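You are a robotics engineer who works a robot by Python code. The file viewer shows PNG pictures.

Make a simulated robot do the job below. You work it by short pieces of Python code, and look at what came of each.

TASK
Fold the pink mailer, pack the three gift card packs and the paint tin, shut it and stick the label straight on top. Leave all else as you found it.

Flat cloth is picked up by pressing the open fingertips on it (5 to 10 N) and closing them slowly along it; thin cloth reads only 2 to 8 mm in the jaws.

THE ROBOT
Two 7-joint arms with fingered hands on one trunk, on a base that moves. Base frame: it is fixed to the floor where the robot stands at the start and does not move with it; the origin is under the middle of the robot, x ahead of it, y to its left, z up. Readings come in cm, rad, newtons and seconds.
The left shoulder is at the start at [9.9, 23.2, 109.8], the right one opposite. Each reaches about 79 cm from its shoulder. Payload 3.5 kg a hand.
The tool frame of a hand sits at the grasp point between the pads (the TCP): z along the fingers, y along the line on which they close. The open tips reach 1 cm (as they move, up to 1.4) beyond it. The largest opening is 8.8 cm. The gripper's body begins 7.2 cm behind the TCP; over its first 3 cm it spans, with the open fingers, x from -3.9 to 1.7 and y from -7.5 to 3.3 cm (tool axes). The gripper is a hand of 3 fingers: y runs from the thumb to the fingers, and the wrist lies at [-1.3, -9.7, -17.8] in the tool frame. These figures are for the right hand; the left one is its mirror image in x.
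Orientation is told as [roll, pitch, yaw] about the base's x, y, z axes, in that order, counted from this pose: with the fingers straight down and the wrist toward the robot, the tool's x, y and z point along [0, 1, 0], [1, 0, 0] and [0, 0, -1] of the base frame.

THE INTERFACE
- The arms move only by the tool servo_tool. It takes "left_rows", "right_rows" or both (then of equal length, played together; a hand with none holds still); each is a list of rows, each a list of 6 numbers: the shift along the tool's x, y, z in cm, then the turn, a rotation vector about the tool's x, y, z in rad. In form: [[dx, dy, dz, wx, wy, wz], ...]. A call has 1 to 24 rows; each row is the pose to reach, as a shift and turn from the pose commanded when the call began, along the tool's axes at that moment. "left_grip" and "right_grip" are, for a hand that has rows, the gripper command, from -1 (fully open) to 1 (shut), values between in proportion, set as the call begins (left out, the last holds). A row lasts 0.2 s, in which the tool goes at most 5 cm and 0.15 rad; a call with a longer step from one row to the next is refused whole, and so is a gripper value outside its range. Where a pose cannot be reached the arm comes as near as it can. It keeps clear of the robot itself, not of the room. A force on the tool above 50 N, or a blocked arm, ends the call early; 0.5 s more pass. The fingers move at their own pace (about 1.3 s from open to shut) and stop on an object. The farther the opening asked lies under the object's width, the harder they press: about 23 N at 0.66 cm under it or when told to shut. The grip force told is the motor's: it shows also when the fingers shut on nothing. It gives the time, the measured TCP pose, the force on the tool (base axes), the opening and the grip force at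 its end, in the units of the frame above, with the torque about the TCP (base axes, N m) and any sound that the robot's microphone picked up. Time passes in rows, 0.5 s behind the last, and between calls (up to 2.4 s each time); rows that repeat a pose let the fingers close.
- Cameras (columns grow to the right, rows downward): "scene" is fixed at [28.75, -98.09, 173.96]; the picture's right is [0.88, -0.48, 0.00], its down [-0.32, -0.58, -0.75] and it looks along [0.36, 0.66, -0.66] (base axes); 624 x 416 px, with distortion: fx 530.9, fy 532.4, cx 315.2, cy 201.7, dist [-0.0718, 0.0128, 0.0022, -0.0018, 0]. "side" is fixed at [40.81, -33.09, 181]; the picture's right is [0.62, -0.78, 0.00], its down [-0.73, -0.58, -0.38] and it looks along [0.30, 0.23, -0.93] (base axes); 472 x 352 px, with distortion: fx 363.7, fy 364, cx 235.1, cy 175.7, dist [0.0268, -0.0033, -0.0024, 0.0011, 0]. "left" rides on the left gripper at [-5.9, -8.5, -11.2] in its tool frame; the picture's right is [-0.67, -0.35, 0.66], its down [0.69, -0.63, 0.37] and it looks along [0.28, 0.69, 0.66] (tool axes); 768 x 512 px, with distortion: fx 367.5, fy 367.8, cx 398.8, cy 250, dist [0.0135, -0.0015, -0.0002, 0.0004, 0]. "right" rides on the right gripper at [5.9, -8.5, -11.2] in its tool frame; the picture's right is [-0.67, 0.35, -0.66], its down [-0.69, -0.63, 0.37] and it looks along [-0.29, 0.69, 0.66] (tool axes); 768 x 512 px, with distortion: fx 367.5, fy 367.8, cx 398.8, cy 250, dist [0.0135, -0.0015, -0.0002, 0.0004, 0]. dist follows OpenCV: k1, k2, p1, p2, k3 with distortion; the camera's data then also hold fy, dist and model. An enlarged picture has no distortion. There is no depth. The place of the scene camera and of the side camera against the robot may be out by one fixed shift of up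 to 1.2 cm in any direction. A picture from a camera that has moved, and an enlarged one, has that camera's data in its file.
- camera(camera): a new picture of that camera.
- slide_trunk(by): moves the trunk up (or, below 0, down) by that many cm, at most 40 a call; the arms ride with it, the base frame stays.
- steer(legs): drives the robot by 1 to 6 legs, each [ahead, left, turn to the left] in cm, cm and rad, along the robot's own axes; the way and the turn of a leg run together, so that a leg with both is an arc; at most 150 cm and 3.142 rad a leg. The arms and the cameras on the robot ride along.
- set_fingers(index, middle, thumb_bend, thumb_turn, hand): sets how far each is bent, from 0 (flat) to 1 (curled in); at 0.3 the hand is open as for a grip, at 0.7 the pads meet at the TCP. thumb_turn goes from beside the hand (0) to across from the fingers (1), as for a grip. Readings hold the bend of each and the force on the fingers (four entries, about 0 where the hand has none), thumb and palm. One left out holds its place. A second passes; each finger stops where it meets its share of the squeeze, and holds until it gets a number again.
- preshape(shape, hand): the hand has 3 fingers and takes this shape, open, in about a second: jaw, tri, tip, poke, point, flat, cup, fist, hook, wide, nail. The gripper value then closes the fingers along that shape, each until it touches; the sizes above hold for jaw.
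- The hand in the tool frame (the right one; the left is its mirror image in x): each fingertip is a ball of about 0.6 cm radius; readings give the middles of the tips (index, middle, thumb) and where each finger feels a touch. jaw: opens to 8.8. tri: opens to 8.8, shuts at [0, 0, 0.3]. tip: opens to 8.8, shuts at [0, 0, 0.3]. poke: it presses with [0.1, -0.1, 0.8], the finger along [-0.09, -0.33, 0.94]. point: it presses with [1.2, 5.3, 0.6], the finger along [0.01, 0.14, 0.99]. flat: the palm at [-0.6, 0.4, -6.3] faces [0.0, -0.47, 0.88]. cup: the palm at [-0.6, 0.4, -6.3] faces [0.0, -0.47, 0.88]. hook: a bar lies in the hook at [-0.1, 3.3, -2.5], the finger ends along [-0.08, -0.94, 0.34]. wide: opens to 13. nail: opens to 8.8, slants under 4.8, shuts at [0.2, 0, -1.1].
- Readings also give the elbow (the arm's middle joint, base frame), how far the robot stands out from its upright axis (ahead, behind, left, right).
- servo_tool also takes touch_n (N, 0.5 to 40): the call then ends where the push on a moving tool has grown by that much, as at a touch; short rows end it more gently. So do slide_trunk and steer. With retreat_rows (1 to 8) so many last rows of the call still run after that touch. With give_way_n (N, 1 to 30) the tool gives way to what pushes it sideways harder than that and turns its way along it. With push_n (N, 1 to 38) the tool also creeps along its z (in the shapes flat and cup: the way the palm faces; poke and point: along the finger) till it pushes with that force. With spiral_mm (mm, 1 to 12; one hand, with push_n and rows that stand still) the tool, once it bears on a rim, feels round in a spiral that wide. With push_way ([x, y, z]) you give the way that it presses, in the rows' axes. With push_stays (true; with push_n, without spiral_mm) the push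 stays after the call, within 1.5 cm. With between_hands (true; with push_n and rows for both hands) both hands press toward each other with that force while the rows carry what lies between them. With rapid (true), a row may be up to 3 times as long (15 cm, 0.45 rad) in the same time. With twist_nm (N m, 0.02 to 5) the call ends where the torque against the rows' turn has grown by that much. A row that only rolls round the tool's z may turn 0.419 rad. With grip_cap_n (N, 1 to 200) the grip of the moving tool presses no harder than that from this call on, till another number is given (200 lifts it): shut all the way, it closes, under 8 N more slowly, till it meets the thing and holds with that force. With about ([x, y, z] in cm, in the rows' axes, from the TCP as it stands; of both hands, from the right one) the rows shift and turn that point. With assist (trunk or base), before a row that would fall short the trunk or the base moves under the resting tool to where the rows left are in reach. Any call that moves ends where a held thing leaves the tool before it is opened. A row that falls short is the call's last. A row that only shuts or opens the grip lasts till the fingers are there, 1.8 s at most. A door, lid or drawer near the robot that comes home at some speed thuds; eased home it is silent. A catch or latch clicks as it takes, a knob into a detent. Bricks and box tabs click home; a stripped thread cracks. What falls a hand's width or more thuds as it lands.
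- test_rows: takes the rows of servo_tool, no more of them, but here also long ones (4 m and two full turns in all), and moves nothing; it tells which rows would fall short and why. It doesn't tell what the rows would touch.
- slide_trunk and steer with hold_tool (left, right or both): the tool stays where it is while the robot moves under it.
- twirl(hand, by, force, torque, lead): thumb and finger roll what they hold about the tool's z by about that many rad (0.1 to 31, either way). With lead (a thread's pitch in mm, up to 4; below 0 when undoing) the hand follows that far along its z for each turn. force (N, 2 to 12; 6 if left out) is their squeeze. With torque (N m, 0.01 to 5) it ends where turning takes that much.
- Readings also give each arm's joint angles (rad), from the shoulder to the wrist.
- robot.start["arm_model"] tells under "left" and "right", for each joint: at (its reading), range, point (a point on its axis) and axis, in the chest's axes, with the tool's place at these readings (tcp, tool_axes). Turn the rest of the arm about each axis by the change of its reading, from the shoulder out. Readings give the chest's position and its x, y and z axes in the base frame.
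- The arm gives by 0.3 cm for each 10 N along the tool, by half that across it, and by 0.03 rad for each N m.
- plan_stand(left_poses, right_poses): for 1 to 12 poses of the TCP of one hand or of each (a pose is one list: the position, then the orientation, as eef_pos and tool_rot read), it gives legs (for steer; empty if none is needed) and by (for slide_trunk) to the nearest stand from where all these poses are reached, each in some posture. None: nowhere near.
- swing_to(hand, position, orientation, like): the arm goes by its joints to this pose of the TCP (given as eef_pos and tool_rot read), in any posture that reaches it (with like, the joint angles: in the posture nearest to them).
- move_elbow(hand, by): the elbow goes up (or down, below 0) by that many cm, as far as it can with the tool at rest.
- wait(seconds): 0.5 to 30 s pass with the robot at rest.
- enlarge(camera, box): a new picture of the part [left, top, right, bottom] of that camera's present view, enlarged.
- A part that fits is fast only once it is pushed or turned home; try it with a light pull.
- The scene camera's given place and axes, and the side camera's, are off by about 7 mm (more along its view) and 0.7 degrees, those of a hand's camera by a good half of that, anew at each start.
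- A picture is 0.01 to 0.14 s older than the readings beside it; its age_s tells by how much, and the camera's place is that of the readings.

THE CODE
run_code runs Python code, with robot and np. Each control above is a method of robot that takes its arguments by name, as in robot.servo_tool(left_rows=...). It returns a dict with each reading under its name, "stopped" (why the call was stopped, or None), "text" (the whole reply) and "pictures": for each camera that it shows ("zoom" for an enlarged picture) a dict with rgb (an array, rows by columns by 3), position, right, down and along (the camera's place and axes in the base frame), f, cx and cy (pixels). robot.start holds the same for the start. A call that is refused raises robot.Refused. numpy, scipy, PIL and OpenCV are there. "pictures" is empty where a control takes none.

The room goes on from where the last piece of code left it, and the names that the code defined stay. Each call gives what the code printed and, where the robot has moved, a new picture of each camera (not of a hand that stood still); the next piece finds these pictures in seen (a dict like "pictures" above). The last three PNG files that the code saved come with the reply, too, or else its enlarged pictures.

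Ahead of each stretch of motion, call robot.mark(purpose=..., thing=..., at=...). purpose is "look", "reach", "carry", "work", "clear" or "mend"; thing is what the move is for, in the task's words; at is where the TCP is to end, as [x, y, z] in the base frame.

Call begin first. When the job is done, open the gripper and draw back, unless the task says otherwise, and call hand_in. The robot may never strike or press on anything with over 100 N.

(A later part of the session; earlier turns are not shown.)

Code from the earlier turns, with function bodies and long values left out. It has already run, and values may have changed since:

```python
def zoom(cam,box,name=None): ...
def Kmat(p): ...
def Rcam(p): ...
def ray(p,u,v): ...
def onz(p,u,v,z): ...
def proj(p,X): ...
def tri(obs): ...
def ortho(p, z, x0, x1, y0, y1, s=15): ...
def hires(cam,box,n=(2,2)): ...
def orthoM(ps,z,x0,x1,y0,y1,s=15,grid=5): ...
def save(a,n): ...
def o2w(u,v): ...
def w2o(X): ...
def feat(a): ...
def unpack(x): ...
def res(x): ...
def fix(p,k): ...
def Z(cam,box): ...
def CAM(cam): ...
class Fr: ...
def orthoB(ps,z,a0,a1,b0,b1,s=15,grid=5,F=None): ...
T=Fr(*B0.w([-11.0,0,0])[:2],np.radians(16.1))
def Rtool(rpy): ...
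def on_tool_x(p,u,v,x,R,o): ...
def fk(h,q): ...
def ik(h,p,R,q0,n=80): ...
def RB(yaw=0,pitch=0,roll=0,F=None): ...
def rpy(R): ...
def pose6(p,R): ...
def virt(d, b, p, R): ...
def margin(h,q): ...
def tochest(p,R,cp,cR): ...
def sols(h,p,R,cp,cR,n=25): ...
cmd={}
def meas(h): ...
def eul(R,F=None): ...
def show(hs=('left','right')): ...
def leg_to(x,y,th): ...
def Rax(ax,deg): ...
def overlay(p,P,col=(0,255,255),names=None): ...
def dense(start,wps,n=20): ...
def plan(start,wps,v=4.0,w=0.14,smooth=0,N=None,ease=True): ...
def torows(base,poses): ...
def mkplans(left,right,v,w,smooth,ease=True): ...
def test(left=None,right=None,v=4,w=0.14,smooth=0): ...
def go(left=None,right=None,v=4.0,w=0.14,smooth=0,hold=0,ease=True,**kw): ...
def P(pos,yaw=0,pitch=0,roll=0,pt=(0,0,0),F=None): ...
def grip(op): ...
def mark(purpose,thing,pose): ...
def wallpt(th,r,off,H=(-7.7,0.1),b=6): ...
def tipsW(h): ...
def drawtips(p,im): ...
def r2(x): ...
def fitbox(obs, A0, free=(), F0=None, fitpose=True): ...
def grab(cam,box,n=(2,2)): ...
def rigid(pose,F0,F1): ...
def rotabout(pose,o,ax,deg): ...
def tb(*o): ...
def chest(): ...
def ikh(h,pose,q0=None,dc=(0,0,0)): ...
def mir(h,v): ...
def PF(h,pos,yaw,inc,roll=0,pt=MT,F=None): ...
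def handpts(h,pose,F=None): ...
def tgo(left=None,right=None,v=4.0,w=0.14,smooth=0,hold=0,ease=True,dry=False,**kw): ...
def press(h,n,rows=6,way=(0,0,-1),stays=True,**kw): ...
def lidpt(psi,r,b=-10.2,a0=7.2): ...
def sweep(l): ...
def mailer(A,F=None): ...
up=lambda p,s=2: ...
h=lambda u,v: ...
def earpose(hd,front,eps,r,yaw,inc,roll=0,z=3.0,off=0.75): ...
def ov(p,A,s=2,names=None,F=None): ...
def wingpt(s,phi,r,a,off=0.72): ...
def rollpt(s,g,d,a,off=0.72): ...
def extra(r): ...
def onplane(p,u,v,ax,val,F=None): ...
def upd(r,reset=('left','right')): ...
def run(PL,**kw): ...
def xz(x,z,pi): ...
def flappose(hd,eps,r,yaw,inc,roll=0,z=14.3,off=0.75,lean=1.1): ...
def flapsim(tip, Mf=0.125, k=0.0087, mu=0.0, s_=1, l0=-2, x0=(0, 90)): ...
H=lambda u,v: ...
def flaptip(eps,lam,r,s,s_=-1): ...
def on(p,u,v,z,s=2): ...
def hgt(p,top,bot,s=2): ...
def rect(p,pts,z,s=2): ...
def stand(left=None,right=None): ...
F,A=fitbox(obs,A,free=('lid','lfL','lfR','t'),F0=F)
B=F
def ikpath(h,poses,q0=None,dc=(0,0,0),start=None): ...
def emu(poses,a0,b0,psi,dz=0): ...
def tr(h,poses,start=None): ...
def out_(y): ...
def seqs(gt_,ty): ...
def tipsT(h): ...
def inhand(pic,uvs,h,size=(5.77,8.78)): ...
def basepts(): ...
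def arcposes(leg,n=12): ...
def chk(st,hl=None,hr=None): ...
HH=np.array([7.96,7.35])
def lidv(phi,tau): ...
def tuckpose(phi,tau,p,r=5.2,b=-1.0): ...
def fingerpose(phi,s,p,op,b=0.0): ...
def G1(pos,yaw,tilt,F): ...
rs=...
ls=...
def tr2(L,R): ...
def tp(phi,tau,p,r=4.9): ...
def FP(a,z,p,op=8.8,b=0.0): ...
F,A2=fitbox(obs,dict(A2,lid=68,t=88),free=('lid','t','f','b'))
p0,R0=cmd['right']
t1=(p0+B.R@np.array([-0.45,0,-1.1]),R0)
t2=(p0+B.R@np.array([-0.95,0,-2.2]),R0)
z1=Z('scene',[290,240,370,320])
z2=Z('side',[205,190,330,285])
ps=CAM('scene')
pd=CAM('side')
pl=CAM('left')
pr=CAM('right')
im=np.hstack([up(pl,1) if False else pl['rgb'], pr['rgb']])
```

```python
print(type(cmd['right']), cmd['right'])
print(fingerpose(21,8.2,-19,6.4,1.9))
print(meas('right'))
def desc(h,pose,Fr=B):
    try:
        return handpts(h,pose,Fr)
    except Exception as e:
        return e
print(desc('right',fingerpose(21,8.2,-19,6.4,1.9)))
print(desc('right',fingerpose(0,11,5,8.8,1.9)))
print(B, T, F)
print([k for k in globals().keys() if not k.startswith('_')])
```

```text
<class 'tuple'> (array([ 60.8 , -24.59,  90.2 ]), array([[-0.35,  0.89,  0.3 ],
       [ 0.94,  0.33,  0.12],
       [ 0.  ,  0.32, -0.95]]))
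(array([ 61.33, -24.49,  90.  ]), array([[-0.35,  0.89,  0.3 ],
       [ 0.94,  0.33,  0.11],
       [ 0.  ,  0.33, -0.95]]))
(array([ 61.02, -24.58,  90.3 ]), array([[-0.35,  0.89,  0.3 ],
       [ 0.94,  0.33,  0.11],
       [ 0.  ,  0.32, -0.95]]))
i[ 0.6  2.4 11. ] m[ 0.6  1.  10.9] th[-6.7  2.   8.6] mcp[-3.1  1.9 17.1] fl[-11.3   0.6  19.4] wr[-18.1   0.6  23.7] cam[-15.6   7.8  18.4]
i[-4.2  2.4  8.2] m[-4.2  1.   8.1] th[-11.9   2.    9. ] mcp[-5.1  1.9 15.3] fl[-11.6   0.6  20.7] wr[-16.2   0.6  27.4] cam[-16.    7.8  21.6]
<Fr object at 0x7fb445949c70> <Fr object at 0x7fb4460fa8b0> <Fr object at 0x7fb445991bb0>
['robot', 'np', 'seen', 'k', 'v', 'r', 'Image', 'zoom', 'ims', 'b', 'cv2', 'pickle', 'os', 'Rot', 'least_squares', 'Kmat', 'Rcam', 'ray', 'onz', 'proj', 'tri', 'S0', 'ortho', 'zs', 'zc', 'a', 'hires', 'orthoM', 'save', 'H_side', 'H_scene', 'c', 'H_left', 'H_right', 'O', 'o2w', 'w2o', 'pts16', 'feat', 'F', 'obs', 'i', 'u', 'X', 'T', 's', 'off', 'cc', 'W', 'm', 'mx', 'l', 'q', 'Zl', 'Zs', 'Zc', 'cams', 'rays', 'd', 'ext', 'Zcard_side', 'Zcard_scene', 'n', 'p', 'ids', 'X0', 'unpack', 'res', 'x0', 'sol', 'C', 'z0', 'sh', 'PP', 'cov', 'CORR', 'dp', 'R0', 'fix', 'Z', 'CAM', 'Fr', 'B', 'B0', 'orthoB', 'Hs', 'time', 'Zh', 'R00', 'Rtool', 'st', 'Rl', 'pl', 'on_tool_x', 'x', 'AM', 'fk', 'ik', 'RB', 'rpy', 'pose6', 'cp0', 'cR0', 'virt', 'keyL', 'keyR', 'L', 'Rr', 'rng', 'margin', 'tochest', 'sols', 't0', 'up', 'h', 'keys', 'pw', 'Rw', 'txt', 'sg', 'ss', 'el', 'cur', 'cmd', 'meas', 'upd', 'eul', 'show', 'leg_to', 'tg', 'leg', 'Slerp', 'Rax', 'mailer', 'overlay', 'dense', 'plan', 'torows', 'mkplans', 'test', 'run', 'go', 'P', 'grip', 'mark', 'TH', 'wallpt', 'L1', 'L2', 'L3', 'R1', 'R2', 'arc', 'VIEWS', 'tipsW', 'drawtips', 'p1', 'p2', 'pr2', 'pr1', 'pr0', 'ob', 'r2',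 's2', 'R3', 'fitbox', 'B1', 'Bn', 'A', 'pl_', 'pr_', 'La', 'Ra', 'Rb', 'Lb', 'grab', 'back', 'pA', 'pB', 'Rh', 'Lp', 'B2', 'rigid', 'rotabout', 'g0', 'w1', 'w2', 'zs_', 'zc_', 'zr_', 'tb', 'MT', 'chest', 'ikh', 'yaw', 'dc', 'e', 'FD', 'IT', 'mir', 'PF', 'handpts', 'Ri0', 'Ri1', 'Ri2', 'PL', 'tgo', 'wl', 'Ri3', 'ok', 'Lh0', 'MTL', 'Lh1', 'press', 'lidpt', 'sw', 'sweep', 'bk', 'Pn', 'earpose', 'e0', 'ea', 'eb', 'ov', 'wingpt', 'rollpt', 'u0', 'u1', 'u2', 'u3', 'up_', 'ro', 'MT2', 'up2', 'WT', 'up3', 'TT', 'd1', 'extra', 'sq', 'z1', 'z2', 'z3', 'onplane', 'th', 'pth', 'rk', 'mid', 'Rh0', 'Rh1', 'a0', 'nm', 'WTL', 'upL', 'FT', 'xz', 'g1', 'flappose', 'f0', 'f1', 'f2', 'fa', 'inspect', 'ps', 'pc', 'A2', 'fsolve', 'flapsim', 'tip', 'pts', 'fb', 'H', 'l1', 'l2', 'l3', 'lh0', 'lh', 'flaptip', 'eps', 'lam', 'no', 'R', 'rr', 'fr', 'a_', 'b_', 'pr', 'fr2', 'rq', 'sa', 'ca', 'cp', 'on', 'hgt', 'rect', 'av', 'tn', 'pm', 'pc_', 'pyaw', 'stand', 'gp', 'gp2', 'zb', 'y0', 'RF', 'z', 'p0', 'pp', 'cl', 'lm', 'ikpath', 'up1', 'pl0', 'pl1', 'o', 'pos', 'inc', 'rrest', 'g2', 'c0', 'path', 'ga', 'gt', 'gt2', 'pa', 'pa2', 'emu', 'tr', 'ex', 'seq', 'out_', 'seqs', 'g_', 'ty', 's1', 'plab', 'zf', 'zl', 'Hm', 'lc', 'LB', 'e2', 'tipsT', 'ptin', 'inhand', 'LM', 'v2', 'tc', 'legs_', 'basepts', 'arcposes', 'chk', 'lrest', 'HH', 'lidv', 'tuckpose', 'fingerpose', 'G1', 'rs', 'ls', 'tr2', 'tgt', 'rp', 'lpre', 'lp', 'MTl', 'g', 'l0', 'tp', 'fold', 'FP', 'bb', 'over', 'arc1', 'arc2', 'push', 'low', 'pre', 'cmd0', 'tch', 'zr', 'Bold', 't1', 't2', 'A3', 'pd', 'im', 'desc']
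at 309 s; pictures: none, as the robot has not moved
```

```python
bb=1.7
pth=[fingerpose(20.5,9.0,-14,8.0,1.9),fingerpose(18,10.0,-8,8.8,1.8),fingerpose(12,11,-4,8.8,bb),fingerpose(6,11.5,-2,8.8,bb),fingerpose(1.5,11.7,-2,8.8,bb)]
print(tr('right',pth))
mark('work','lid of the pink mailer',pth[-1])
r=tgo(right=pth,v=1.0,w=0.08,smooth=1,hold=2,rg=-1,touch_n=12)
show()
```

```text
every row is in reach
>> ["right joints allow a turn about the tool's z of: [0.698, -5.585]"]
t 312.8 stopped: None []
left tcp [ 1.34 20.94  8.1 ] ypr [-87.5  12.2   0.2] F [ 0.29  1.92 10.9 ] open 8.04 gf 0.0 ff [0.1, 11.4, 0.0, 0.0, 0.0, 0.0]
   tips [ 0.66 12.5   8.36] [ 2.63 11.93  7.88] [-1.84 15.39 10.95] q [ 1.49  0.89 -1.6   1.57  2.11 -0.96 -0.38] el [-14.  48.  38.]
right tcp [-8.67  1.75  8.29] ypr [ 0.1 -2.5 -0.1] F [-0.11  0.57  0.9 ] open 7.88 gf 0.1 ff [0.0, 0.8, 0.0, 0.1, 0.0, 0.0]
   tips [-3.79  2.34  8.28] [-3.87  0.88  8.08] [-13.67   1.69   7.96] q [ 0.68  0.58 -0.88  2.23  0.95 -2.13  1.88] el [-28. -25.  17.]
at 313 s; pictures: scene, right, side
```

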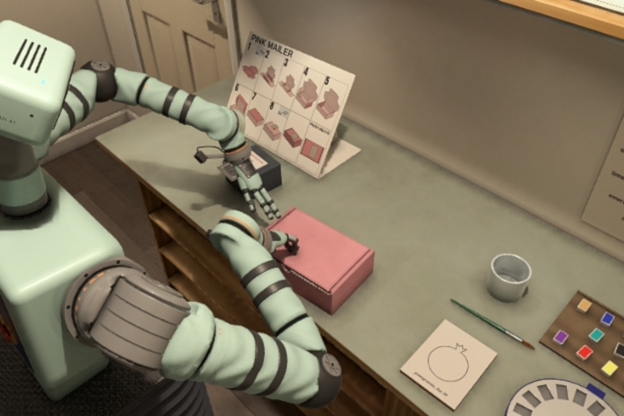

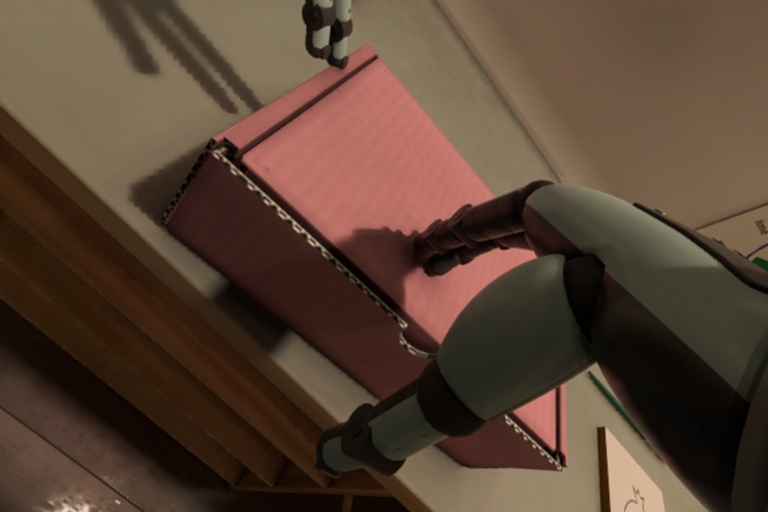

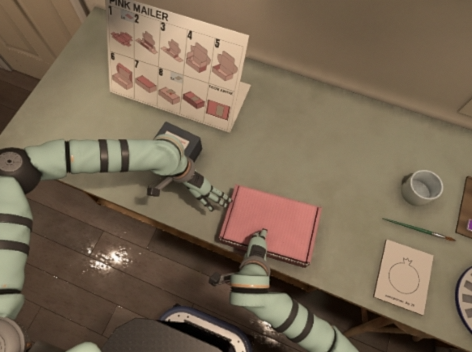

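```python
mark('work','lid of the pink mailer',fingerpose(0,11.7,-2,8.8,bb))
r=press('right',6,rows=6,stays=False)
show(['right'])
print(r['text'][:1500])
```

```text
["right joints allow a turn about the tool's z of: [0.873, -5.585]"]
t 314.5 stopped: None []
right tcp [-8.79  1.7   7.92] ypr [ 0.1 -2.7  0. ] F [-0.96  0.57  4.6 ] open 7.88 gf 0.1 ff [0.0, 4.5, 0.0, 0.0, 0.1, 0.1]
   tips [-3.92  2.29  7.93] [-3.66  0.79  7.84] [-13.79   1.64   7.57] q [ 0.68  0.59 -0.89  2.23  0.92 -2.1   1.87] el [-28. -25.  17.]
Traceback (most recent call last):
  File "code166", line 5, in <module>
    print(r['text'][:1500])
          ~^^^^^^^^
TypeError: 'NoneType' object is not subscriptable
at 315 s; pictures: scene, right, side
```

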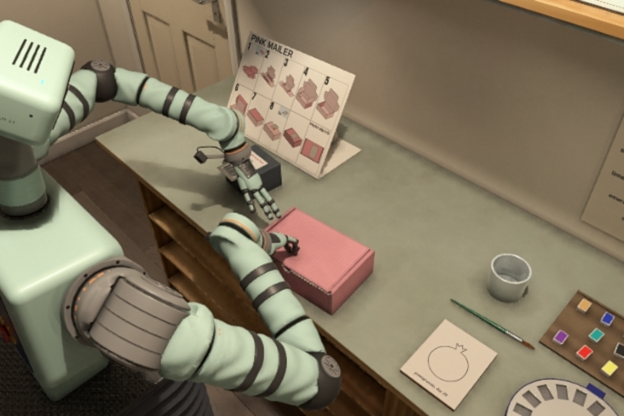

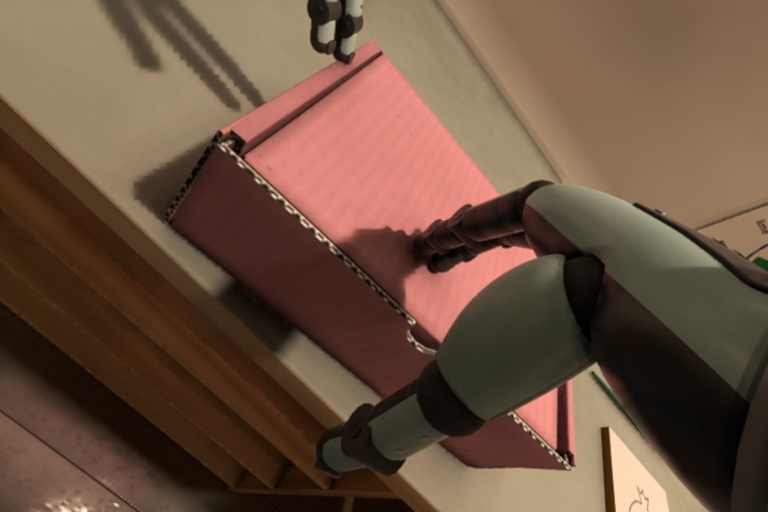

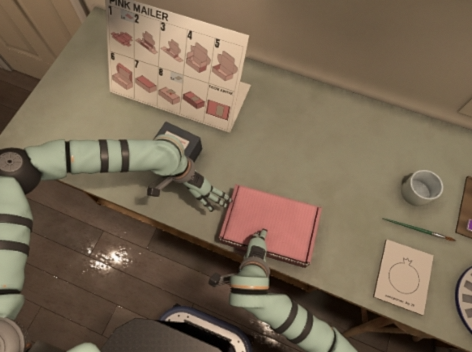

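```python
cmd['right']=meas('right')
for p_ in ls: print('L',handpts('left',p_,T))
for p_ in rs: print('R',handpts('right',p_,B))
z1=Z('side',[205,165,335,275]); z2=Z('scene',[250,190,400,320])
print(z1['rgb'].shape, z2['rgb'].shape)
save(up(z1,2),'z1.png'); save(up(z2,2),'z2.png')
z3=Z('side',[170,60,260,140]); save(up(z3,2),'z3.png')
```

```text
L i[ 2.4 13.8 14.4] m[ 4.3 14.6 14.1] th[-1.8 14.7 16.1] mcp[-1.  18.8 18.8] fl[-5.1 24.8 23.4] wr[-8.8 28.6 29.5] cam[-13.3  22.9  23.7]
L i[ 9.4 13.7 11.3] m[11.5 13.1 11.1] th[ 6.7 17.1 12.9] mcp[ 9.8 19.9 15.5] fl[10.2 27.4 19.6] wr[ 9.6 33.  25.5] cam[ 2.6 31.  19.8]
L i[ 9.4 13.7  8.3] m[11.5 13.1  8.1] th[ 6.7 17.1  9.9] mcp[ 9.8 19.9 12.5] fl[10.2 27.4 16.6] wr[ 9.6 33.  22.5] cam[ 2.6 31.  16.8]
L i[ 6.  19.5 15.3] m[ 8.  18.9 15.1] th[ 3.2 22.8 16.9] mcp[ 6.3 25.7 19.5] fl[ 6.8 33.2 23.6] wr[ 6.1 38.8 29.5] cam[-0.9 36.8 23.8]
L i[-4.1 25.4 10.3] m[-3.  23.7  9.6] th[-4.7 28.1 14. ] mcp[-2.3 25.7 17.6] fl[ 0.2 26.3 25.8] wr[ 0.1 26.2 33.9] cam[-2.8 33.6 29. ]
L i[ 4.4 37.4  1.4] m[ 4.4 35.4  0.5] th[ 3.3 39.8  5.1] mcp[ 0.7 36.6  7.9] fl[-2.9 35.6 15.6] wr[-8.2 36.1 21.7] cam[-2.  42.8 20. ]
L i[11.1 36.6 -0.7] m[11.2 34.7 -1.4] th[ 9.4 39.2  2.8] mcp[ 6.3 36.   5.1] fl[ 1.4 35.1 12.1] wr[-4.8 35.7 17.2] cam[ 1.6 42.3 16.5]
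L i[ 5.8 34.2  4.8] m[ 5.9 32.3  4.1] th[ 4.1 36.8  8.3] mcp[ 1.  33.6 10.6] fl[-3.9 32.7 17.6] wr[-10.1  33.3  22.7] cam[-3.7 39.9 22. ]
L i[ 0.  11.3  5.2] m[0.4 9.4 4.4] th[-1.5 13.6  9. ] mcp[-3.7 10.  11.6] fl[-7.4  8.4 19.2] wr[-12.9   8.   25.1] cam[-7.8 15.6 23.6]
L i[ 0.1 -0.7  2.9] m[ 0.3 -2.7  2.1] th[-1.1  1.6  6.8] mcp[-2.9 -2.   9.7] fl[-5.6 -3.5 17.7] wr[-10.3  -3.9  24.3] cam[-5.5  3.7 22.1]
L i[-6.9 -1.2  4.7] m[-6.7 -3.2  3.9] th[-8.   1.   8.6] mcp[-9.9 -2.5 11.5] fl[-12.6  -4.   19.5] wr[-17.3  -4.4  26.1] cam[-12.5   3.2  23.9]
R i[  0.4 -17.4  11.8] m[  0.6 -18.9  11.7] th[ -9.5 -18.1  11.9] mcp[ -2.1 -18.   18.7] fl[ -9.1 -19.3  23.5] wr[-14.2 -19.3  29.8] cam[-13.5 -12.1  24. ]
R i[ 0.4 -5.4 11.3] m[ 0.6 -6.9 11.2] th[-9.5 -6.  11.4] mcp[-2.1 -6.  18.2] fl[-9.1 -7.3 23. ] wr[-14.2  -7.3  29.3] cam[-13.5  -0.1  23.5]
R i[ 6.5 -3.9  2.1] m[ 6.7 -5.4  2. ] th[-3.4 -4.6  2.2] mcp[ 4.  -4.5  9. ] fl[-3.  -5.8 13.8] wr[-8.1 -5.8 20.1] cam[-7.4  1.4 14.3]
R i[ 2.9 -3.4 11.8] m[ 3.1 -4.9 11.7] th[-7.  -4.1 11.9] mcp[ 0.4 -4.  18.7] fl[-6.6 -5.3 23.5] wr[-11.7  -5.3  29.8] cam[-11.    1.9  24. ]
R i[ 3.9 -1.4 30.8] m[ 4.1 -2.9 30.7] th[-6.  -2.  30.9] mcp[ 1.4 -2.  37.7] fl[-5.6 -3.3 42.5] wr[-10.7  -3.3  48.8] cam[-10.    3.9  43. ]
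R i[12.8 -0.4 31.8] m[13.  -1.9 31.7] th[ 2.9 -1.1 31.9] mcp[10.3 -1.  38.7] fl[ 3.3 -2.3 43.5] wr[-1.8 -2.3 49.8] cam[-1.1  4.9 44. ]
R i[12.8 -0.4 27.7] m[13.1 -1.9 27.6] th[ 3.  -1.1 27.8] mcp[10.4 -1.  34.6] fl[ 3.4 -2.3 39.4] wr[-1.7 -2.3 45.7] cam[-1.   4.9 39.9]
R i[ 8.2 -0.4 29.1] m[ 8.5 -1.9 29.2] th[-0.5 -1.1 24.4] mcp[ 2.6 -1.  33.9] fl[-5.8 -2.3 34.7] wr[-13.4  -2.3  37.7] cam[-9.9  4.9 32.9]
R i[ 5.  -0.4 28.7] m[ 5.2 -1.9 28.8] th[-0.8 -1.  20.6] mcp[-2.1 -1.  30.6] fl[-10.1  -2.3  27.6] wr[-18.2  -2.3  27.1] cam[-13.    4.9  24.3]
R i[ 2.8 -0.4 27.2] m[ 2.9 -1.9 27.4] th[ 0.3 -1.  17.6] mcp[-4.5 -1.  26.4] fl[-10.8  -2.3  20.8] wr[-18.2  -2.3  17.3] cam[-12.4   4.9  16.6]
R i[ 1.8 -0.4 25.8] m[ 1.9 -1.9 26. ] th[ 1.8 -1.  15.9] mcp[-5.1 -1.  23.2] fl[-9.8 -2.3 16.2] wr[-16.1  -2.3  11. ] cam[-10.3   4.9  11.8]
R i[-1.1 -0.4 27.5] m[-0.9 -1.9 27.7] th[-4.6 -1.1 18.3] mcp[-8.5 -1.  27.5] fl[-15.4  -2.3  22.6] wr[-23.   -2.3  20. ] cam[-17.4   4.9  18.6]
R i[ 2.8  0.6 31. ] m[ 3.  -0.9 31. ] th[-6.8 -0.  28.6] mcp[-1.4 -0.  37.1] fl[-9.4 -1.3 39.9] wr[-16.   -1.3  44.7] cam[-13.8   5.9  39.3]
R i[ 8.1  0.6 20.5] m[ 8.3 -0.9 20.3] th[-1.  -0.1 24.3] mcp[ 8.4  0.  27.8] fl[ 3.7 -1.3 34.9] wr[ 1.4 -1.3 42.7] cam[-0.2  5.9 37. ]
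R i[ 2.2  0.6 18.6] m[ 2.4 -0.9 18.5] th[-7.5 -0.  20.5] mcp[ 1.  -0.  25.9] fl[-5.1 -1.3 31.8] wr[-9.  -1.3 38.9] cam[-9.3  5.9 33.1]
R i[-1.5  0.6 14.3] m[-1.2 -0.9 14.2] th[-11.3  -0.   13.5] mcp[-4.5  0.  21. ] fl[-11.9  -1.3  25.1] wr[-17.5  -1.3  31. ] cam[-16.3   5.9  25.3]
R i[-0.6  0.6 12.7] m[-0.3 -0.9 12.7] th[-9.9 -0.1  9.4] mcp[-5.3 -0.  18.4] fl[-13.5  -1.3  20.5] wr[-20.5  -1.3  24.7] cam[-17.8   5.9  19.5]
R i[-4.2  0.6  8.1] m[-4.  -0.9  8.1] th[-14.1  -0.    7.4] mcp[-7.3  0.  14.8] fl[-14.7  -1.3  19. ] wr[-20.3  -1.3  24.8] cam[-19.1   5.9  19.1]
R i[  0.8 -12.6  10.8] m[  2.3 -13.1  10.7] th[ -3.5 -21.5  10. ] mcp[ -0.2 -15.5  17.5] fl[ -2.8 -22.6  21.6] wr[ -5.6 -27.5  27.5] cam[-11.2 -22.8  21.8]
R i[ 2.9 -5.8  6. ] m[ 4.4 -5.6  5.9] th[  3.2 -15.6   5.2] mcp[ 3.4 -8.9 12.7] fl[  4.5 -16.3  16.8] wr[  4.3 -21.9  22.7] cam[ -2.9 -20.5  17. ]
(351, 472, 3) (414, 624, 3)
at 317 s; pictures: z1.png, z2.png, z3.png
```

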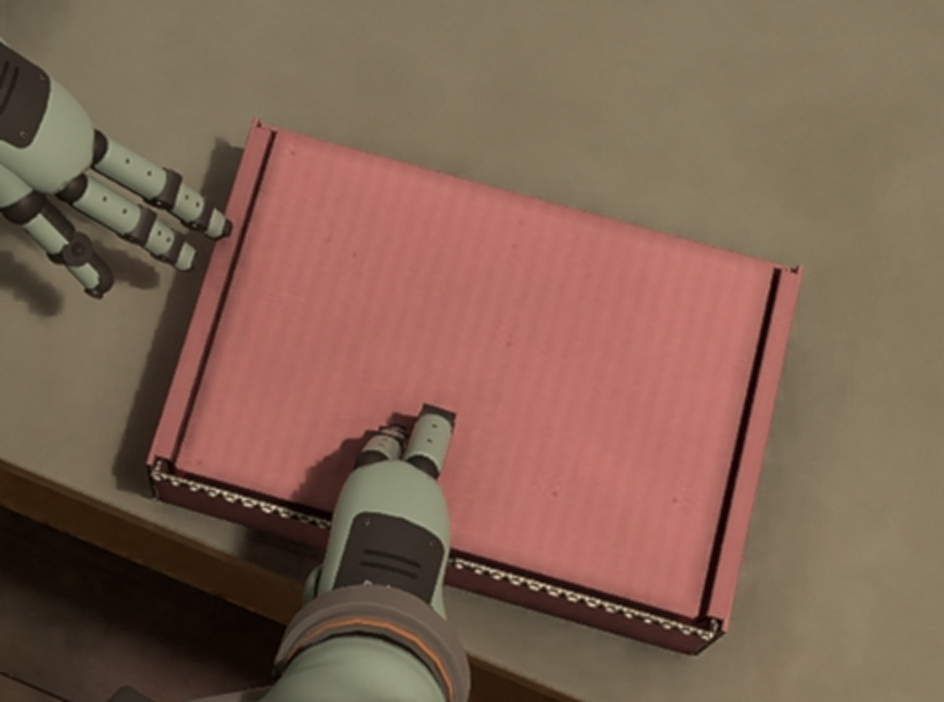

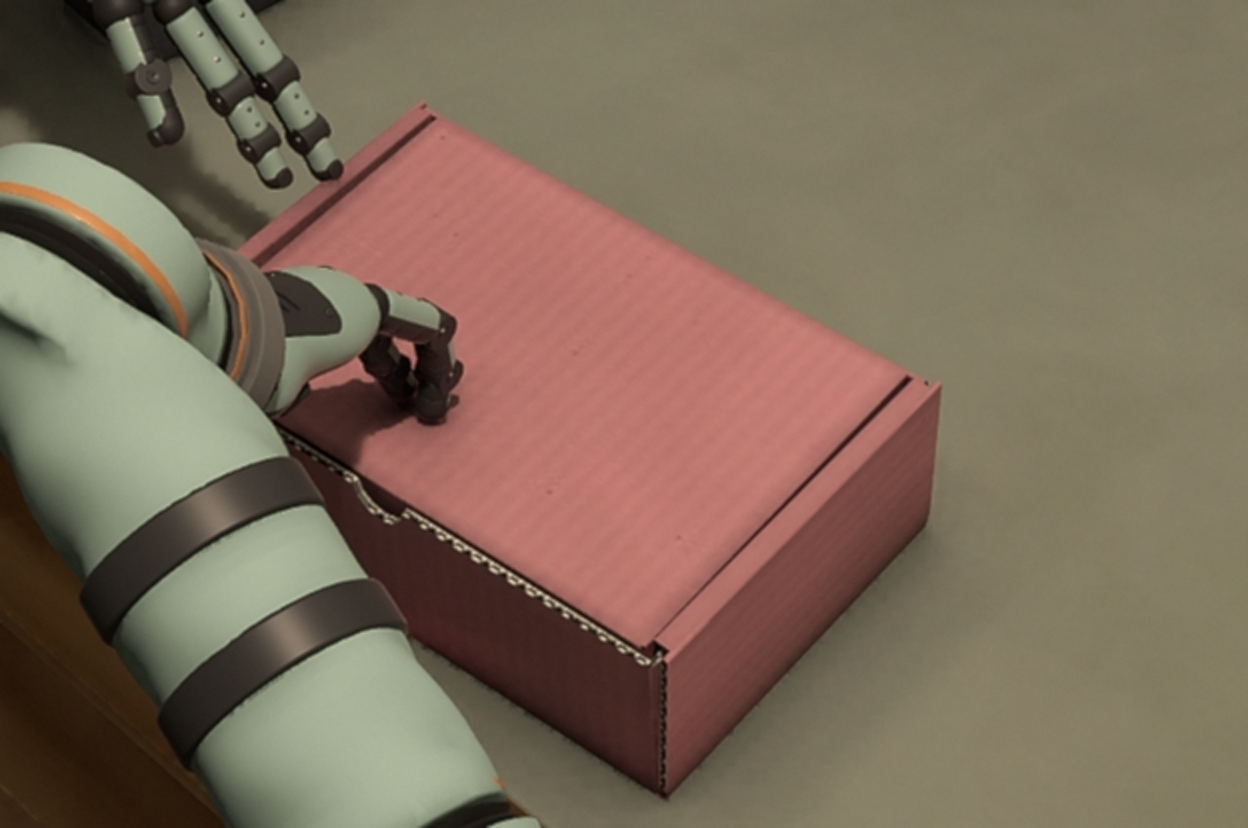

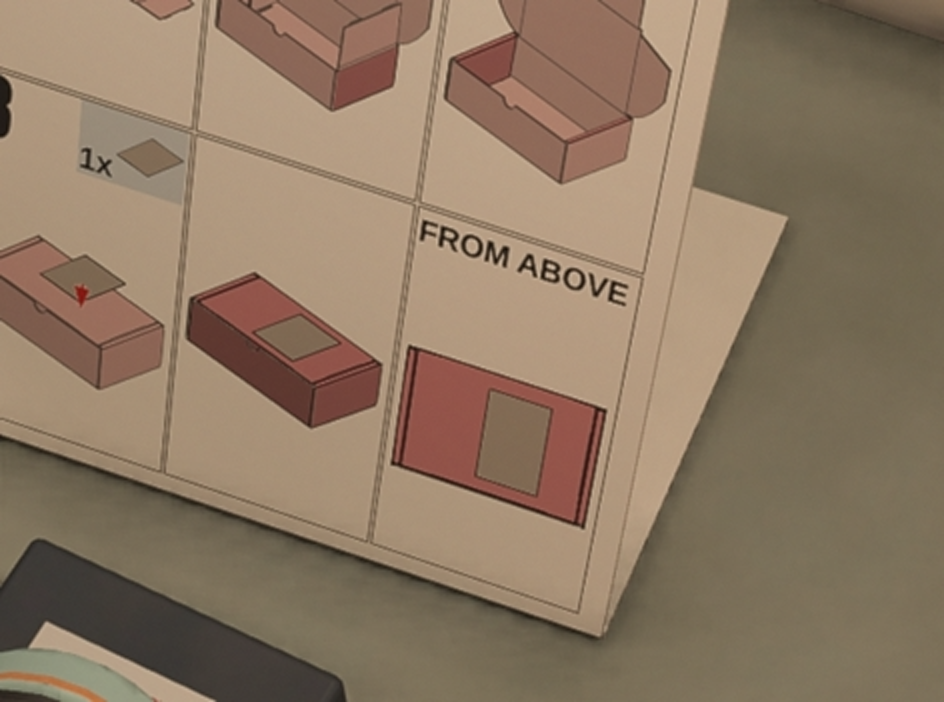

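```python
cs=[(255,120),(801,267),(724,633),(148,462)]
q1=np.array([on(z1,u,v,7.55) for u,v in cs]); print(q1)
cs2=[(422,102),(941,386),(667,666)]
q2=np.array([on(z2,u,v,7.55) for u,v in cs2]); print(q2)
print(rect(z1,cs,7.55))
print(B.__dict__, T.__dict__, F.__dict__)
print([m for m in dir(B) if not m.startswith('_')])
```

```text
[[ 16.33  13.34   7.55]
 [ 18.92 -10.31   7.55]
 [  3.34 -11.99   7.55]
 [  0.97  11.72   7.55]]
[[ 16.36  13.25   7.55]
 [ 18.89 -10.54   7.55]
 [  3.32 -12.22   7.55]]
[[16.33, 13.34], [18.92, -10.31], [3.34, -11.99], [0.97, 11.72]]
 c [9.89 0.69] len [np.float64(23.79), np.float64(15.67), np.float64(23.83), np.float64(15.45)] ang [np.float64(-83.8), np.float64(-173.8), np.float64(95.7), np.float64(6.0)]
[[ 16.33  13.34]
 [ 18.92 -10.31]
 [  3.34 -11.99]
 [  0.97  11.72]]
{'o': array([ 64.95, -25.16,  80.  ]), 'th': np.float64(0.35855080160793923), 'R': array([[ 0.94, -0.35,  0.  ],
       [ 0.35,  0.94,  0.  ],
       [ 0.  ,  0.  ,  1.  ]])} {'o': array([ 56.27, -28.68,  80.  ]), 'th': np.float64(0.28099800957108706), 'R': array([[ 0.96, -0.28,  0.  ],
       [ 0.28,  0.96,  0.  ],
       [ 0.  ,  0.  ,  1.  ]])} {'o': array([ 65.37, -25.29,  80.  ]), 'th': np.float64(0.3675363590971876), 'R': array([[ 0.93, -0.36,  0.  ],
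       [ 0.36,  0.93,  0.  ],
       [ 0.  ,  0.  ,  1.  ]])}
['R', 'l', 'o', 'th', 'w']
at 317 s; pictures: none, as the robot has not moved
```

```python
import copy
Bprev=B
def mkF(a,b,yaw):
    f=copy.deepcopy(T); f.o=T.w(np.array([a,b,0.0])); f.th=T.th+np.radians(yaw)
    c,s=np.cos(f.th),np.sin(f.th); f.R=np.array([[c,-s,0],[s,c,0],[0,0,1.]]); return f
BF=mkF(9.89,0.67,6.0)
print(BF.o, T.l(BF.o))
cmd['left']=meas('left'); cmd['right']=meas('right')
def tcpF(h,Fr):
    return Fr.l(cmd[h][0])
print(tcpF('left',T), tcpF('right',BF))
l_up=(cmd['left'][0]+np.array([0,0,3.0])+T.R@np.array([-0.5,1.0,0]),cmd['left'][1])
Lp_=[l_up,P([5,26,14.5],-105,22,F=T),P([2,30,14],-135,40,F=T)]
for p_ in Lp_: print('L',handpts('left',p_,T))
r_up=(cmd['right'][0]+np.array([0,0,3.0]),cmd['right'][1])
for yw in (60,75,90):
    Rp_=[r_up,P([-3,-4,14],yw*0.45,0,F=BF),P([4.0,-9.5,13],yw,0,F=BF)]
    print(yw,tr('right',Rp_+[P([4.3,-2,8.1],yw,0,F=BF),P([-5,-2,8.1],yw,0,F=BF),P([-5,1,8.1],yw,0,F=BF),P([5,1,8.1],yw,0,F=BF),P([5,-5,8.1],yw,0,F=BF),P([-5,-5,8.1],yw,0,F=BF)]))
    print('R',handpts('right',Rp_[-1],BF))
print(tr('left',Lp_+[G1([8,36,8.5],-5,8,T),G1([13.3,35.4,7.5],-5,0,T),G1([8,33,13],-5,0,T),G1([-5,10,13],0,8,BF),G1([-4.4,-2,10.2],0,15,BF),G1([-12,-2,12],0,15,BF)]))
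```

```text
[ 65.59 -25.3   80.  ] [9.89 0.67 0.  ]
[ 9.01 21.98  8.06] [-9.28  2.31  7.92]
L i[ 8.5 14.5 11.3] m[10.5 14.1 10.9] th[ 5.8 17.2 13.9] mcp[ 8.9 19.2 17.1] fl[ 9.5 25.2 23.3] wr[ 9.1 28.8 30.5] cam[ 1.9 28.5 24.7]
L i[ 1.8 18.2 13.3] m[ 3.6 17.1 12.8] th[ 0.2 21.3 16.4] mcp[ 3.8 21.4 19.8] fl[ 6.2 25.6 26.9] wr[ 6.9 27.9 34.6] cam[ 0.3 31.2 29. ]
L i[-4.1 25.4 10.3] m[-3.  23.7  9.6] th[-4.7 28.1 14. ] mcp[-2.3 25.7 17.6] fl[ 0.2 26.3 25.8] wr[ 0.1 26.2 33.9] cam[-2.8 33.6 29. ]
60 every row is in reach
R i[ 5.9 -5.  12.8] m[ 7.4 -5.5 12.7] th[  1.5 -13.9  12.9] mcp[ 5.2 -7.4 19.7] fl[  2.8 -14.1  24.5] wr[  0.3 -18.6  30.8] cam[ -5.6 -14.3  25. ]
75 every row is in reach
R i[ 4.7 -4.6 12.8] m[ 6.2 -4.8 12.7] th[  2.8 -14.4  12.9] mcp[ 4.6 -7.2 19.7] fl[  4.1 -14.3  24.5] wr[  2.7 -19.2  30.8] cam[ -4.  -16.7  25. ]
90 every row is in reach
R i[ 3.4 -4.6 12.8] m[ 4.9 -4.4 12.7] th[  4.1 -14.5  12.9] mcp[ 4.  -7.1 19.7] fl[  5.3 -14.1  24.5] wr[  5.3 -19.2  30.8] cam[ -1.9 -18.5  25. ]
left hand would fall short: row 7, 8, 9 (row 7: the arm would meet the other arm; short by 4.3 cm and 0.035 rad; no clear posture reaches the last pose from here; it does with the base -10.0 cm ahead and 0.0 to the left and the trunk moved by -15.0; it does wi
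at 320 s; pictures: scene, side
```

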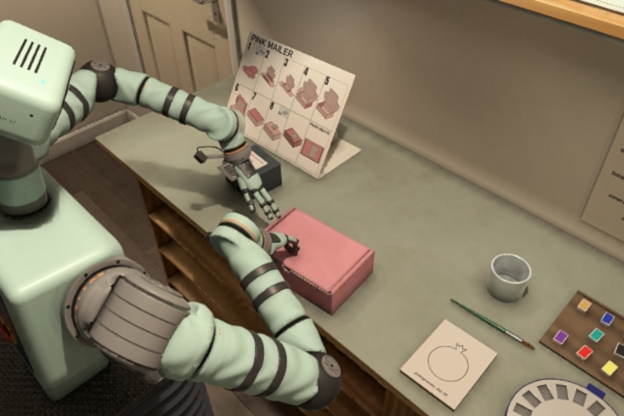

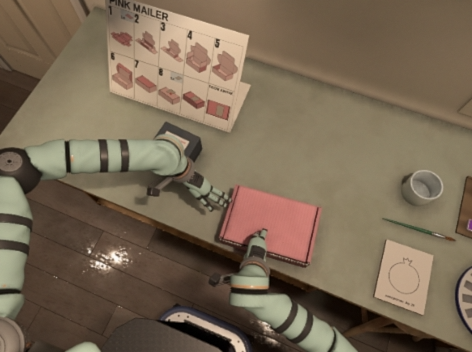

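```python
for yw in (75,90):
    Rp_=[r_up,P([-3,-4,14],yw*0.45,0,F=BF),P([4.0,-9.5,13],yw,0,F=BF)]
    Ls_=Lp_+[G1([8,36,8.5],-5,8,T),G1([13.3,35.4,7.5],-5,0,T),G1([8,33,13],-5,0,T),G1([-5,10,13],0,8,BF),G1([-4.4,-2,10.2],0,15,BF),G1([-4.4,-2,10.2],0,15,BF),G1([-12,-2,12],0,15,BF),G1([-16,8,16],0,15,BF)]
    Rs_=Rp_+[Rp_[-1]]*5+[P([4.3,-2,8.1],yw,0,F=BF)]*2+[P([-5,-2,8.1],yw,0,F=BF)]
    print(yw,tr2(Ls_,Rs_))
```

```text
75 every row is in reach
90 every row is in reach
at 322 s; pictures: scene, side
```

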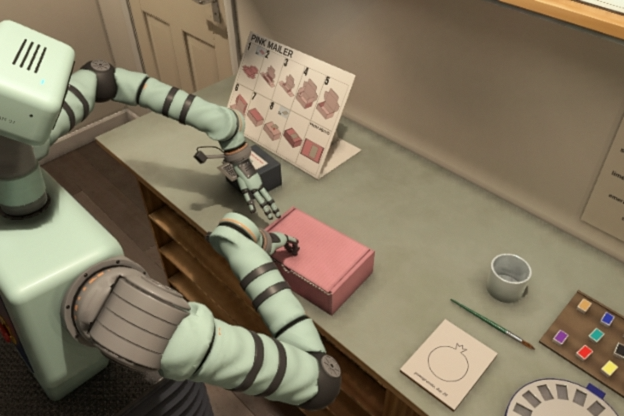

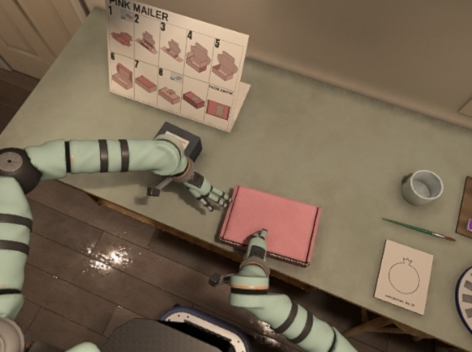

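```python
cmd['left']=meas('left'); cmd['right']=meas('right')
Lp_=[l_up,P([5,26,14.5],-105,22,F=T)]
Rp_=[r_up,P([-4,-3,14],30,0,F=BF)]
mark('clear','pink mailer',Lp_[-1])
r=tgo(left=Lp_,right=Rp_,v=3.0,w=0.13,smooth=1)
r=robot.preshape(shape='jaw',hand='left'); upd(r,reset=())
show()
```

```text
>> ["left joints allow a turn about the tool's z of: [1.222, -2.269]", "right joints allow a turn about the tool's z of: [1.222, -2.269]"]
t 325.6 stopped: None []
left tcp [-2.27 25.1  14.3 ] ypr [-110.2   23.2   -1. ] F [0.33 0.3  0.3 ] open 8.39 gf 0.0 ff [0.0, 0.0, 0.0, 0.1, 0.0, 0.0]
   tips [-4.3  20.93 12.16] [-2.9  20.45 11.98] [-1.61 29.17 15.68] q [ 1.63  1.   -1.6   1.76  2.24 -1.31 -0.5 ] el [-15.  50.  43.]
right tcp [-3.16 -3.43 13.67] ypr [31.7  0.3  0.3] F [-0.4   0.36  0.  ] open 7.87 gf 0.0 ff [0.1, 0.0, 0.0, 0.1, 0.1, 0.0]
   tips [ 0.68 -0.38 13.43] [ 1.53 -1.57 13.38] [-7.41 -6.   13.57] q [ 0.78  0.85 -0.62  2.09  1.34 -1.59  0.94] el [-27. -32.  23.]
at 326 s; pictures: scene, right, left, side
```

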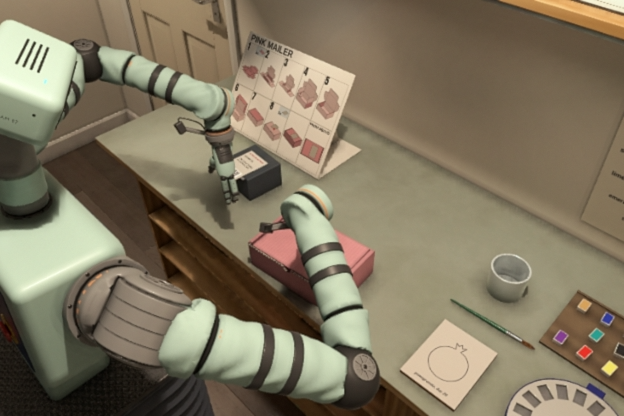

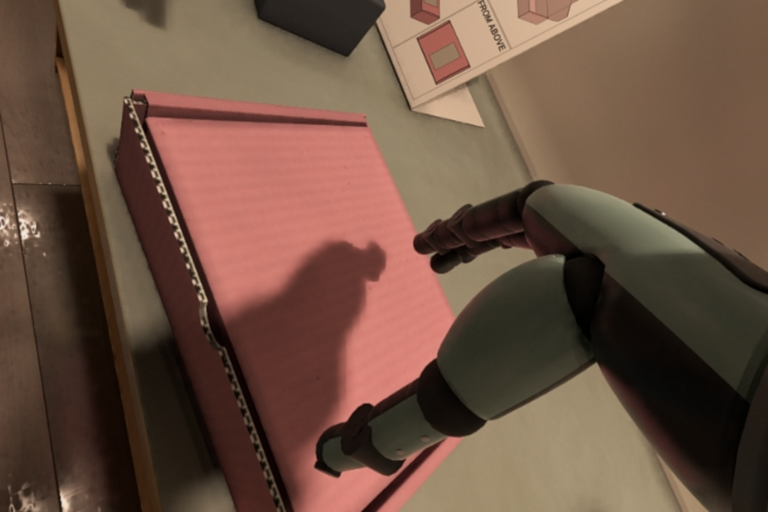

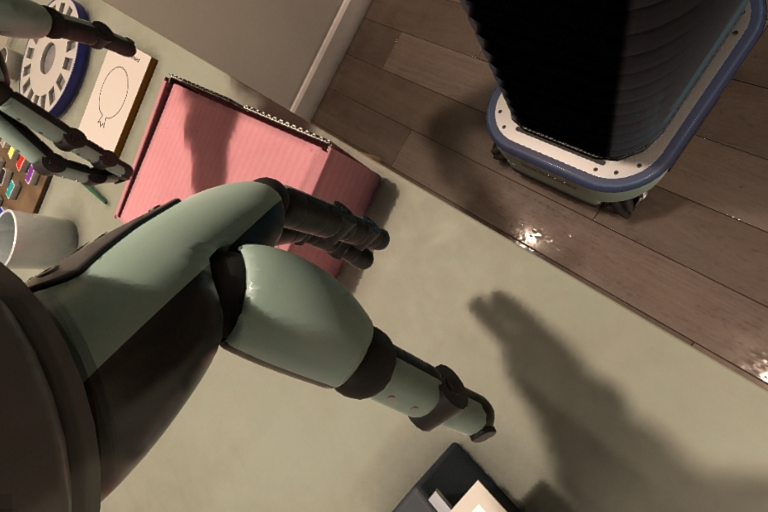

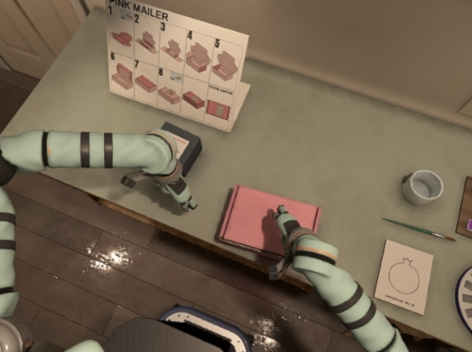

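```python
YW=80
Lp_=[P([2,30,14],-135,40,F=T),G1([7.5,36,8.0],-5,5,T)]
Rp_=[P([4.0,-10,13.5],YW,0,F=BF)]
PLs=tgo(left=Lp_,right=Rp_,v=3.0,w=0.14,smooth=1,dry=True)
print(type(PLs))
try:
    for p_ in PLs['left']: print(handpts('left',p_,T))
except Exception as e: print(e, PLs)
```

```text
14 rows; every row is in reach
<class 'bool'>
'bool' object is not subscriptable True
at 328 s; pictures: scene, side
```

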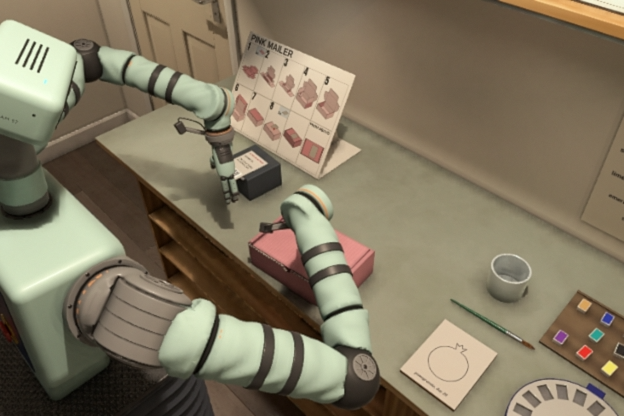

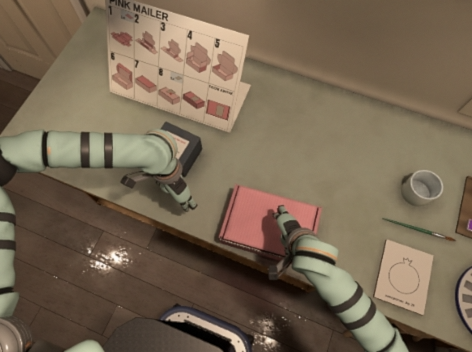

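```python
PLs=mkplans(Lp_,Rp_,3.0,0.14,1)
for p_ in PLs['left']: print(T.l(p_[0]),handpts('left',p_,T))
```

```text
Traceback (most recent call last):
  File "code173", line 3, in <module>
    for p_ in PLs['left']: print(T.l(p_[0]),handpts('left',p_,T))
              ~~~^^^^^^^^
TypeError: tuple indices must be integers or slices, not str
at 328 s; pictures: none, as the robot has not moved
```

```python
print([type(x) for x in PLs])
pl__=PLs[0]['left'] if isinstance(PLs[0],dict) else PLs[0]
for p_ in pl__: print(T.l(p_[0]),handpts('left',p_,T))
```

```text
[<class 'dict'>, <class 'int'>]
[ 4.71 26.35 14.27] i[ 2.8 22.2 12. ] m[ 4.2 21.8 11.8] th[ 5.3 30.4 15.8] mcp[ 3.1 21.6 19.3] fl[ 5.8 25.2 26.6] wr[ 6.4 27.  34.5] cam[ 0.2 31.1 29. ]
[ 4.01 27.29 14.2 ] i[ 1.7 23.6 11.6] m[ 3.1 22.9 11.4] th[ 5.  31.1 16. ] mcp[ 1.7 22.5 18.9] fl[ 4.4 25.4 26.5] wr[ 5.  26.7 34.5] cam[-0.5 31.7 29. ]
[ 3.31 28.24 14.13] i[ 0.7 24.9 11.2] m[ 2.  24.2 11.1] th[ 4.7 31.8 16.1] mcp[ 0.2 23.5 18.5] fl[ 3.  25.6 26.3] wr[ 3.4 26.4 34.4] cam[-1.3 32.4 29. ]
[ 2.61 29.18 14.06] i[-0.2 26.4 10.9] m[ 0.9 25.5 10.8] th[ 4.3 32.5 16.3] mcp[-1.2 24.6 18. ] fl[ 1.5 26.  26. ] wr[ 1.7 26.3 34.1] cam[-2. 33. 29.]
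[ 2.15 30.11 13.86] i[-0.8 27.8 10.4] m[ 0.2 26.8 10.3] th[ 4.1 33.1 16.4] mcp[-2.3 25.8 17.4] fl[ 0.2 26.4 25.6] wr[-0.  26.3 33.7] cam[-2.7 33.7 28.8]
[ 2.69 30.79 13.21] i[-0.2 28.9  9.5] m[ 0.8 27.8  9.4] th[ 4.6 33.5 16. ] mcp[-2.4 26.8 16.2] fl[-0.7 27.  24.6] wr[-1.6 26.7 32.6] cam[-3.2 34.4 27.8]
[ 3.29 31.5  12.52] i[ 0.6 30.   8.5] m[ 1.5 28.8  8.4] th[ 5.2 33.9 15.5] mcp[-2.4 28.  14.9] fl[-1.4 27.7 23.4] wr[-3.1 27.3 31.3] cam[-3.5 35.3 26.7]
[ 3.9  32.2  11.82] i[ 1.4 31.1  7.5] m[ 2.2 29.8  7.5] th[ 5.8 34.3 15.1] mcp[-2.3 29.2 13.5] fl[-2.1 28.6 22.1] wr[-4.6 28.1 29.8] cam[-3.7 36.2 25.4]
[ 4.5  32.9  11.12] i[ 2.4 32.2  6.6] m[ 3.  30.8  6.6] th[ 6.3 34.8 14.6] mcp[-2.1 30.5 12.2] fl[-2.7 29.6 20.7] wr[-5.9 29.1 28.2] cam[-3.9 37.3 24.2]
[ 5.11 33.6  10.43] i[ 3.3 33.2  5.7] m[ 3.8 31.8  5.7] th[ 6.7 35.2 14.1] mcp[-1.8 31.8 10.8] fl[-3.2 30.8 19.2] wr[-7.1 30.4 26.4] cam[-4.  38.4 22.8]
[ 5.72 34.31  9.73] i[ 4.3 34.2  4.8] m[ 4.7 32.8  4.8] th[ 7.1 35.6 13.6] mcp[-1.3 33.2  9.5] fl[-3.6 32.1 17.7] wr[-8.1 31.9 24.4] cam[-4.  39.6 21.5]
[ 6.32 35.01  9.04] i[ 5.4 35.2  4. ] m[ 5.6 33.7  4. ] th[ 7.5 36.1 13.1] mcp[-0.7 34.6  8.1] fl[-3.9 33.5 16. ] wr[-8.9 33.5 22.4] cam[-3.8 40.9 20.1]
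[ 6.93 35.71  8.34] i[ 6.5 36.1  3.3] m[ 6.5 34.6  3.2] th[ 7.8 36.5 12.5] mcp[-0.  36.   6.8] fl[-3.9 35.  14.4] wr[-9.5 35.3 20.2] cam[-3.6 42.3 18.7]
[ 7.2  36.03  8.03] i[ 7.  36.5  3. ] m[ 7.  35.   2.9] th[ 8.  36.7 12.2] mcp[ 0.3 36.6  6.2] fl[-3.9 35.7 13.6] wr[-9.7 36.2 19.2] cam[-3.4 42.9 18. ]
at 328 s; pictures: none, as the robot has not moved
```

```python
mark('reach','label',Lp_[-1])
r=tgo(left=Lp_,right=Rp_,v=3.0,w=0.14,smooth=1,lg=grip(3.0),rg=1,grip_cap_n=10)
show(); print(tipsT('left'))
```

```text
>> ["left joints allow a turn about the tool's z of: [3.665, -3.665]", "right joints allow a turn about the tool's z of: [2.443, -1.396]"]
t 331.1 stopped: None []
left tcp [ 0.63 35.32  7.94] ypr [165.4  85.   -5.2] F [-0.05 -0.41 -0.5 ] open 2.87 gf 0.0 ff [0.1, 0.0, 0.1, 0.0, 0.0, 0.0]
   tips [ 0.91 35.82  5.8 ] [ 0.59 34.45  5.81] [ 1.1  35.23 10.11] q [ 1.21  1.27 -1.8   2.2   0.32 -1.14 -0.96] el [-23.  59.  37.]
right tcp [  4.77 -10.08  13.51] ypr [81.5  0.2  0.3] F [-0.39 -0.18 -0.2 ] open 0.01 gf 6.5 ff [0.0, 0.0, 0.1, 0.1, 0.0, 0.1]
   tips [ 4.32 -9.73 13.11] [  5.6  -10.01  13.17] [  4.64 -10.71  13.24] q [ 0.98  0.76 -0.55  1.3   2.11 -1.73 -0.46] el [-23. -29.  27.]
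[[7.44, 36.77, 5.8], [7.23, 35.37, 5.81], [7.68, 36.19, 10.11]]
at 331 s; pictures: scene, right, left, side
```

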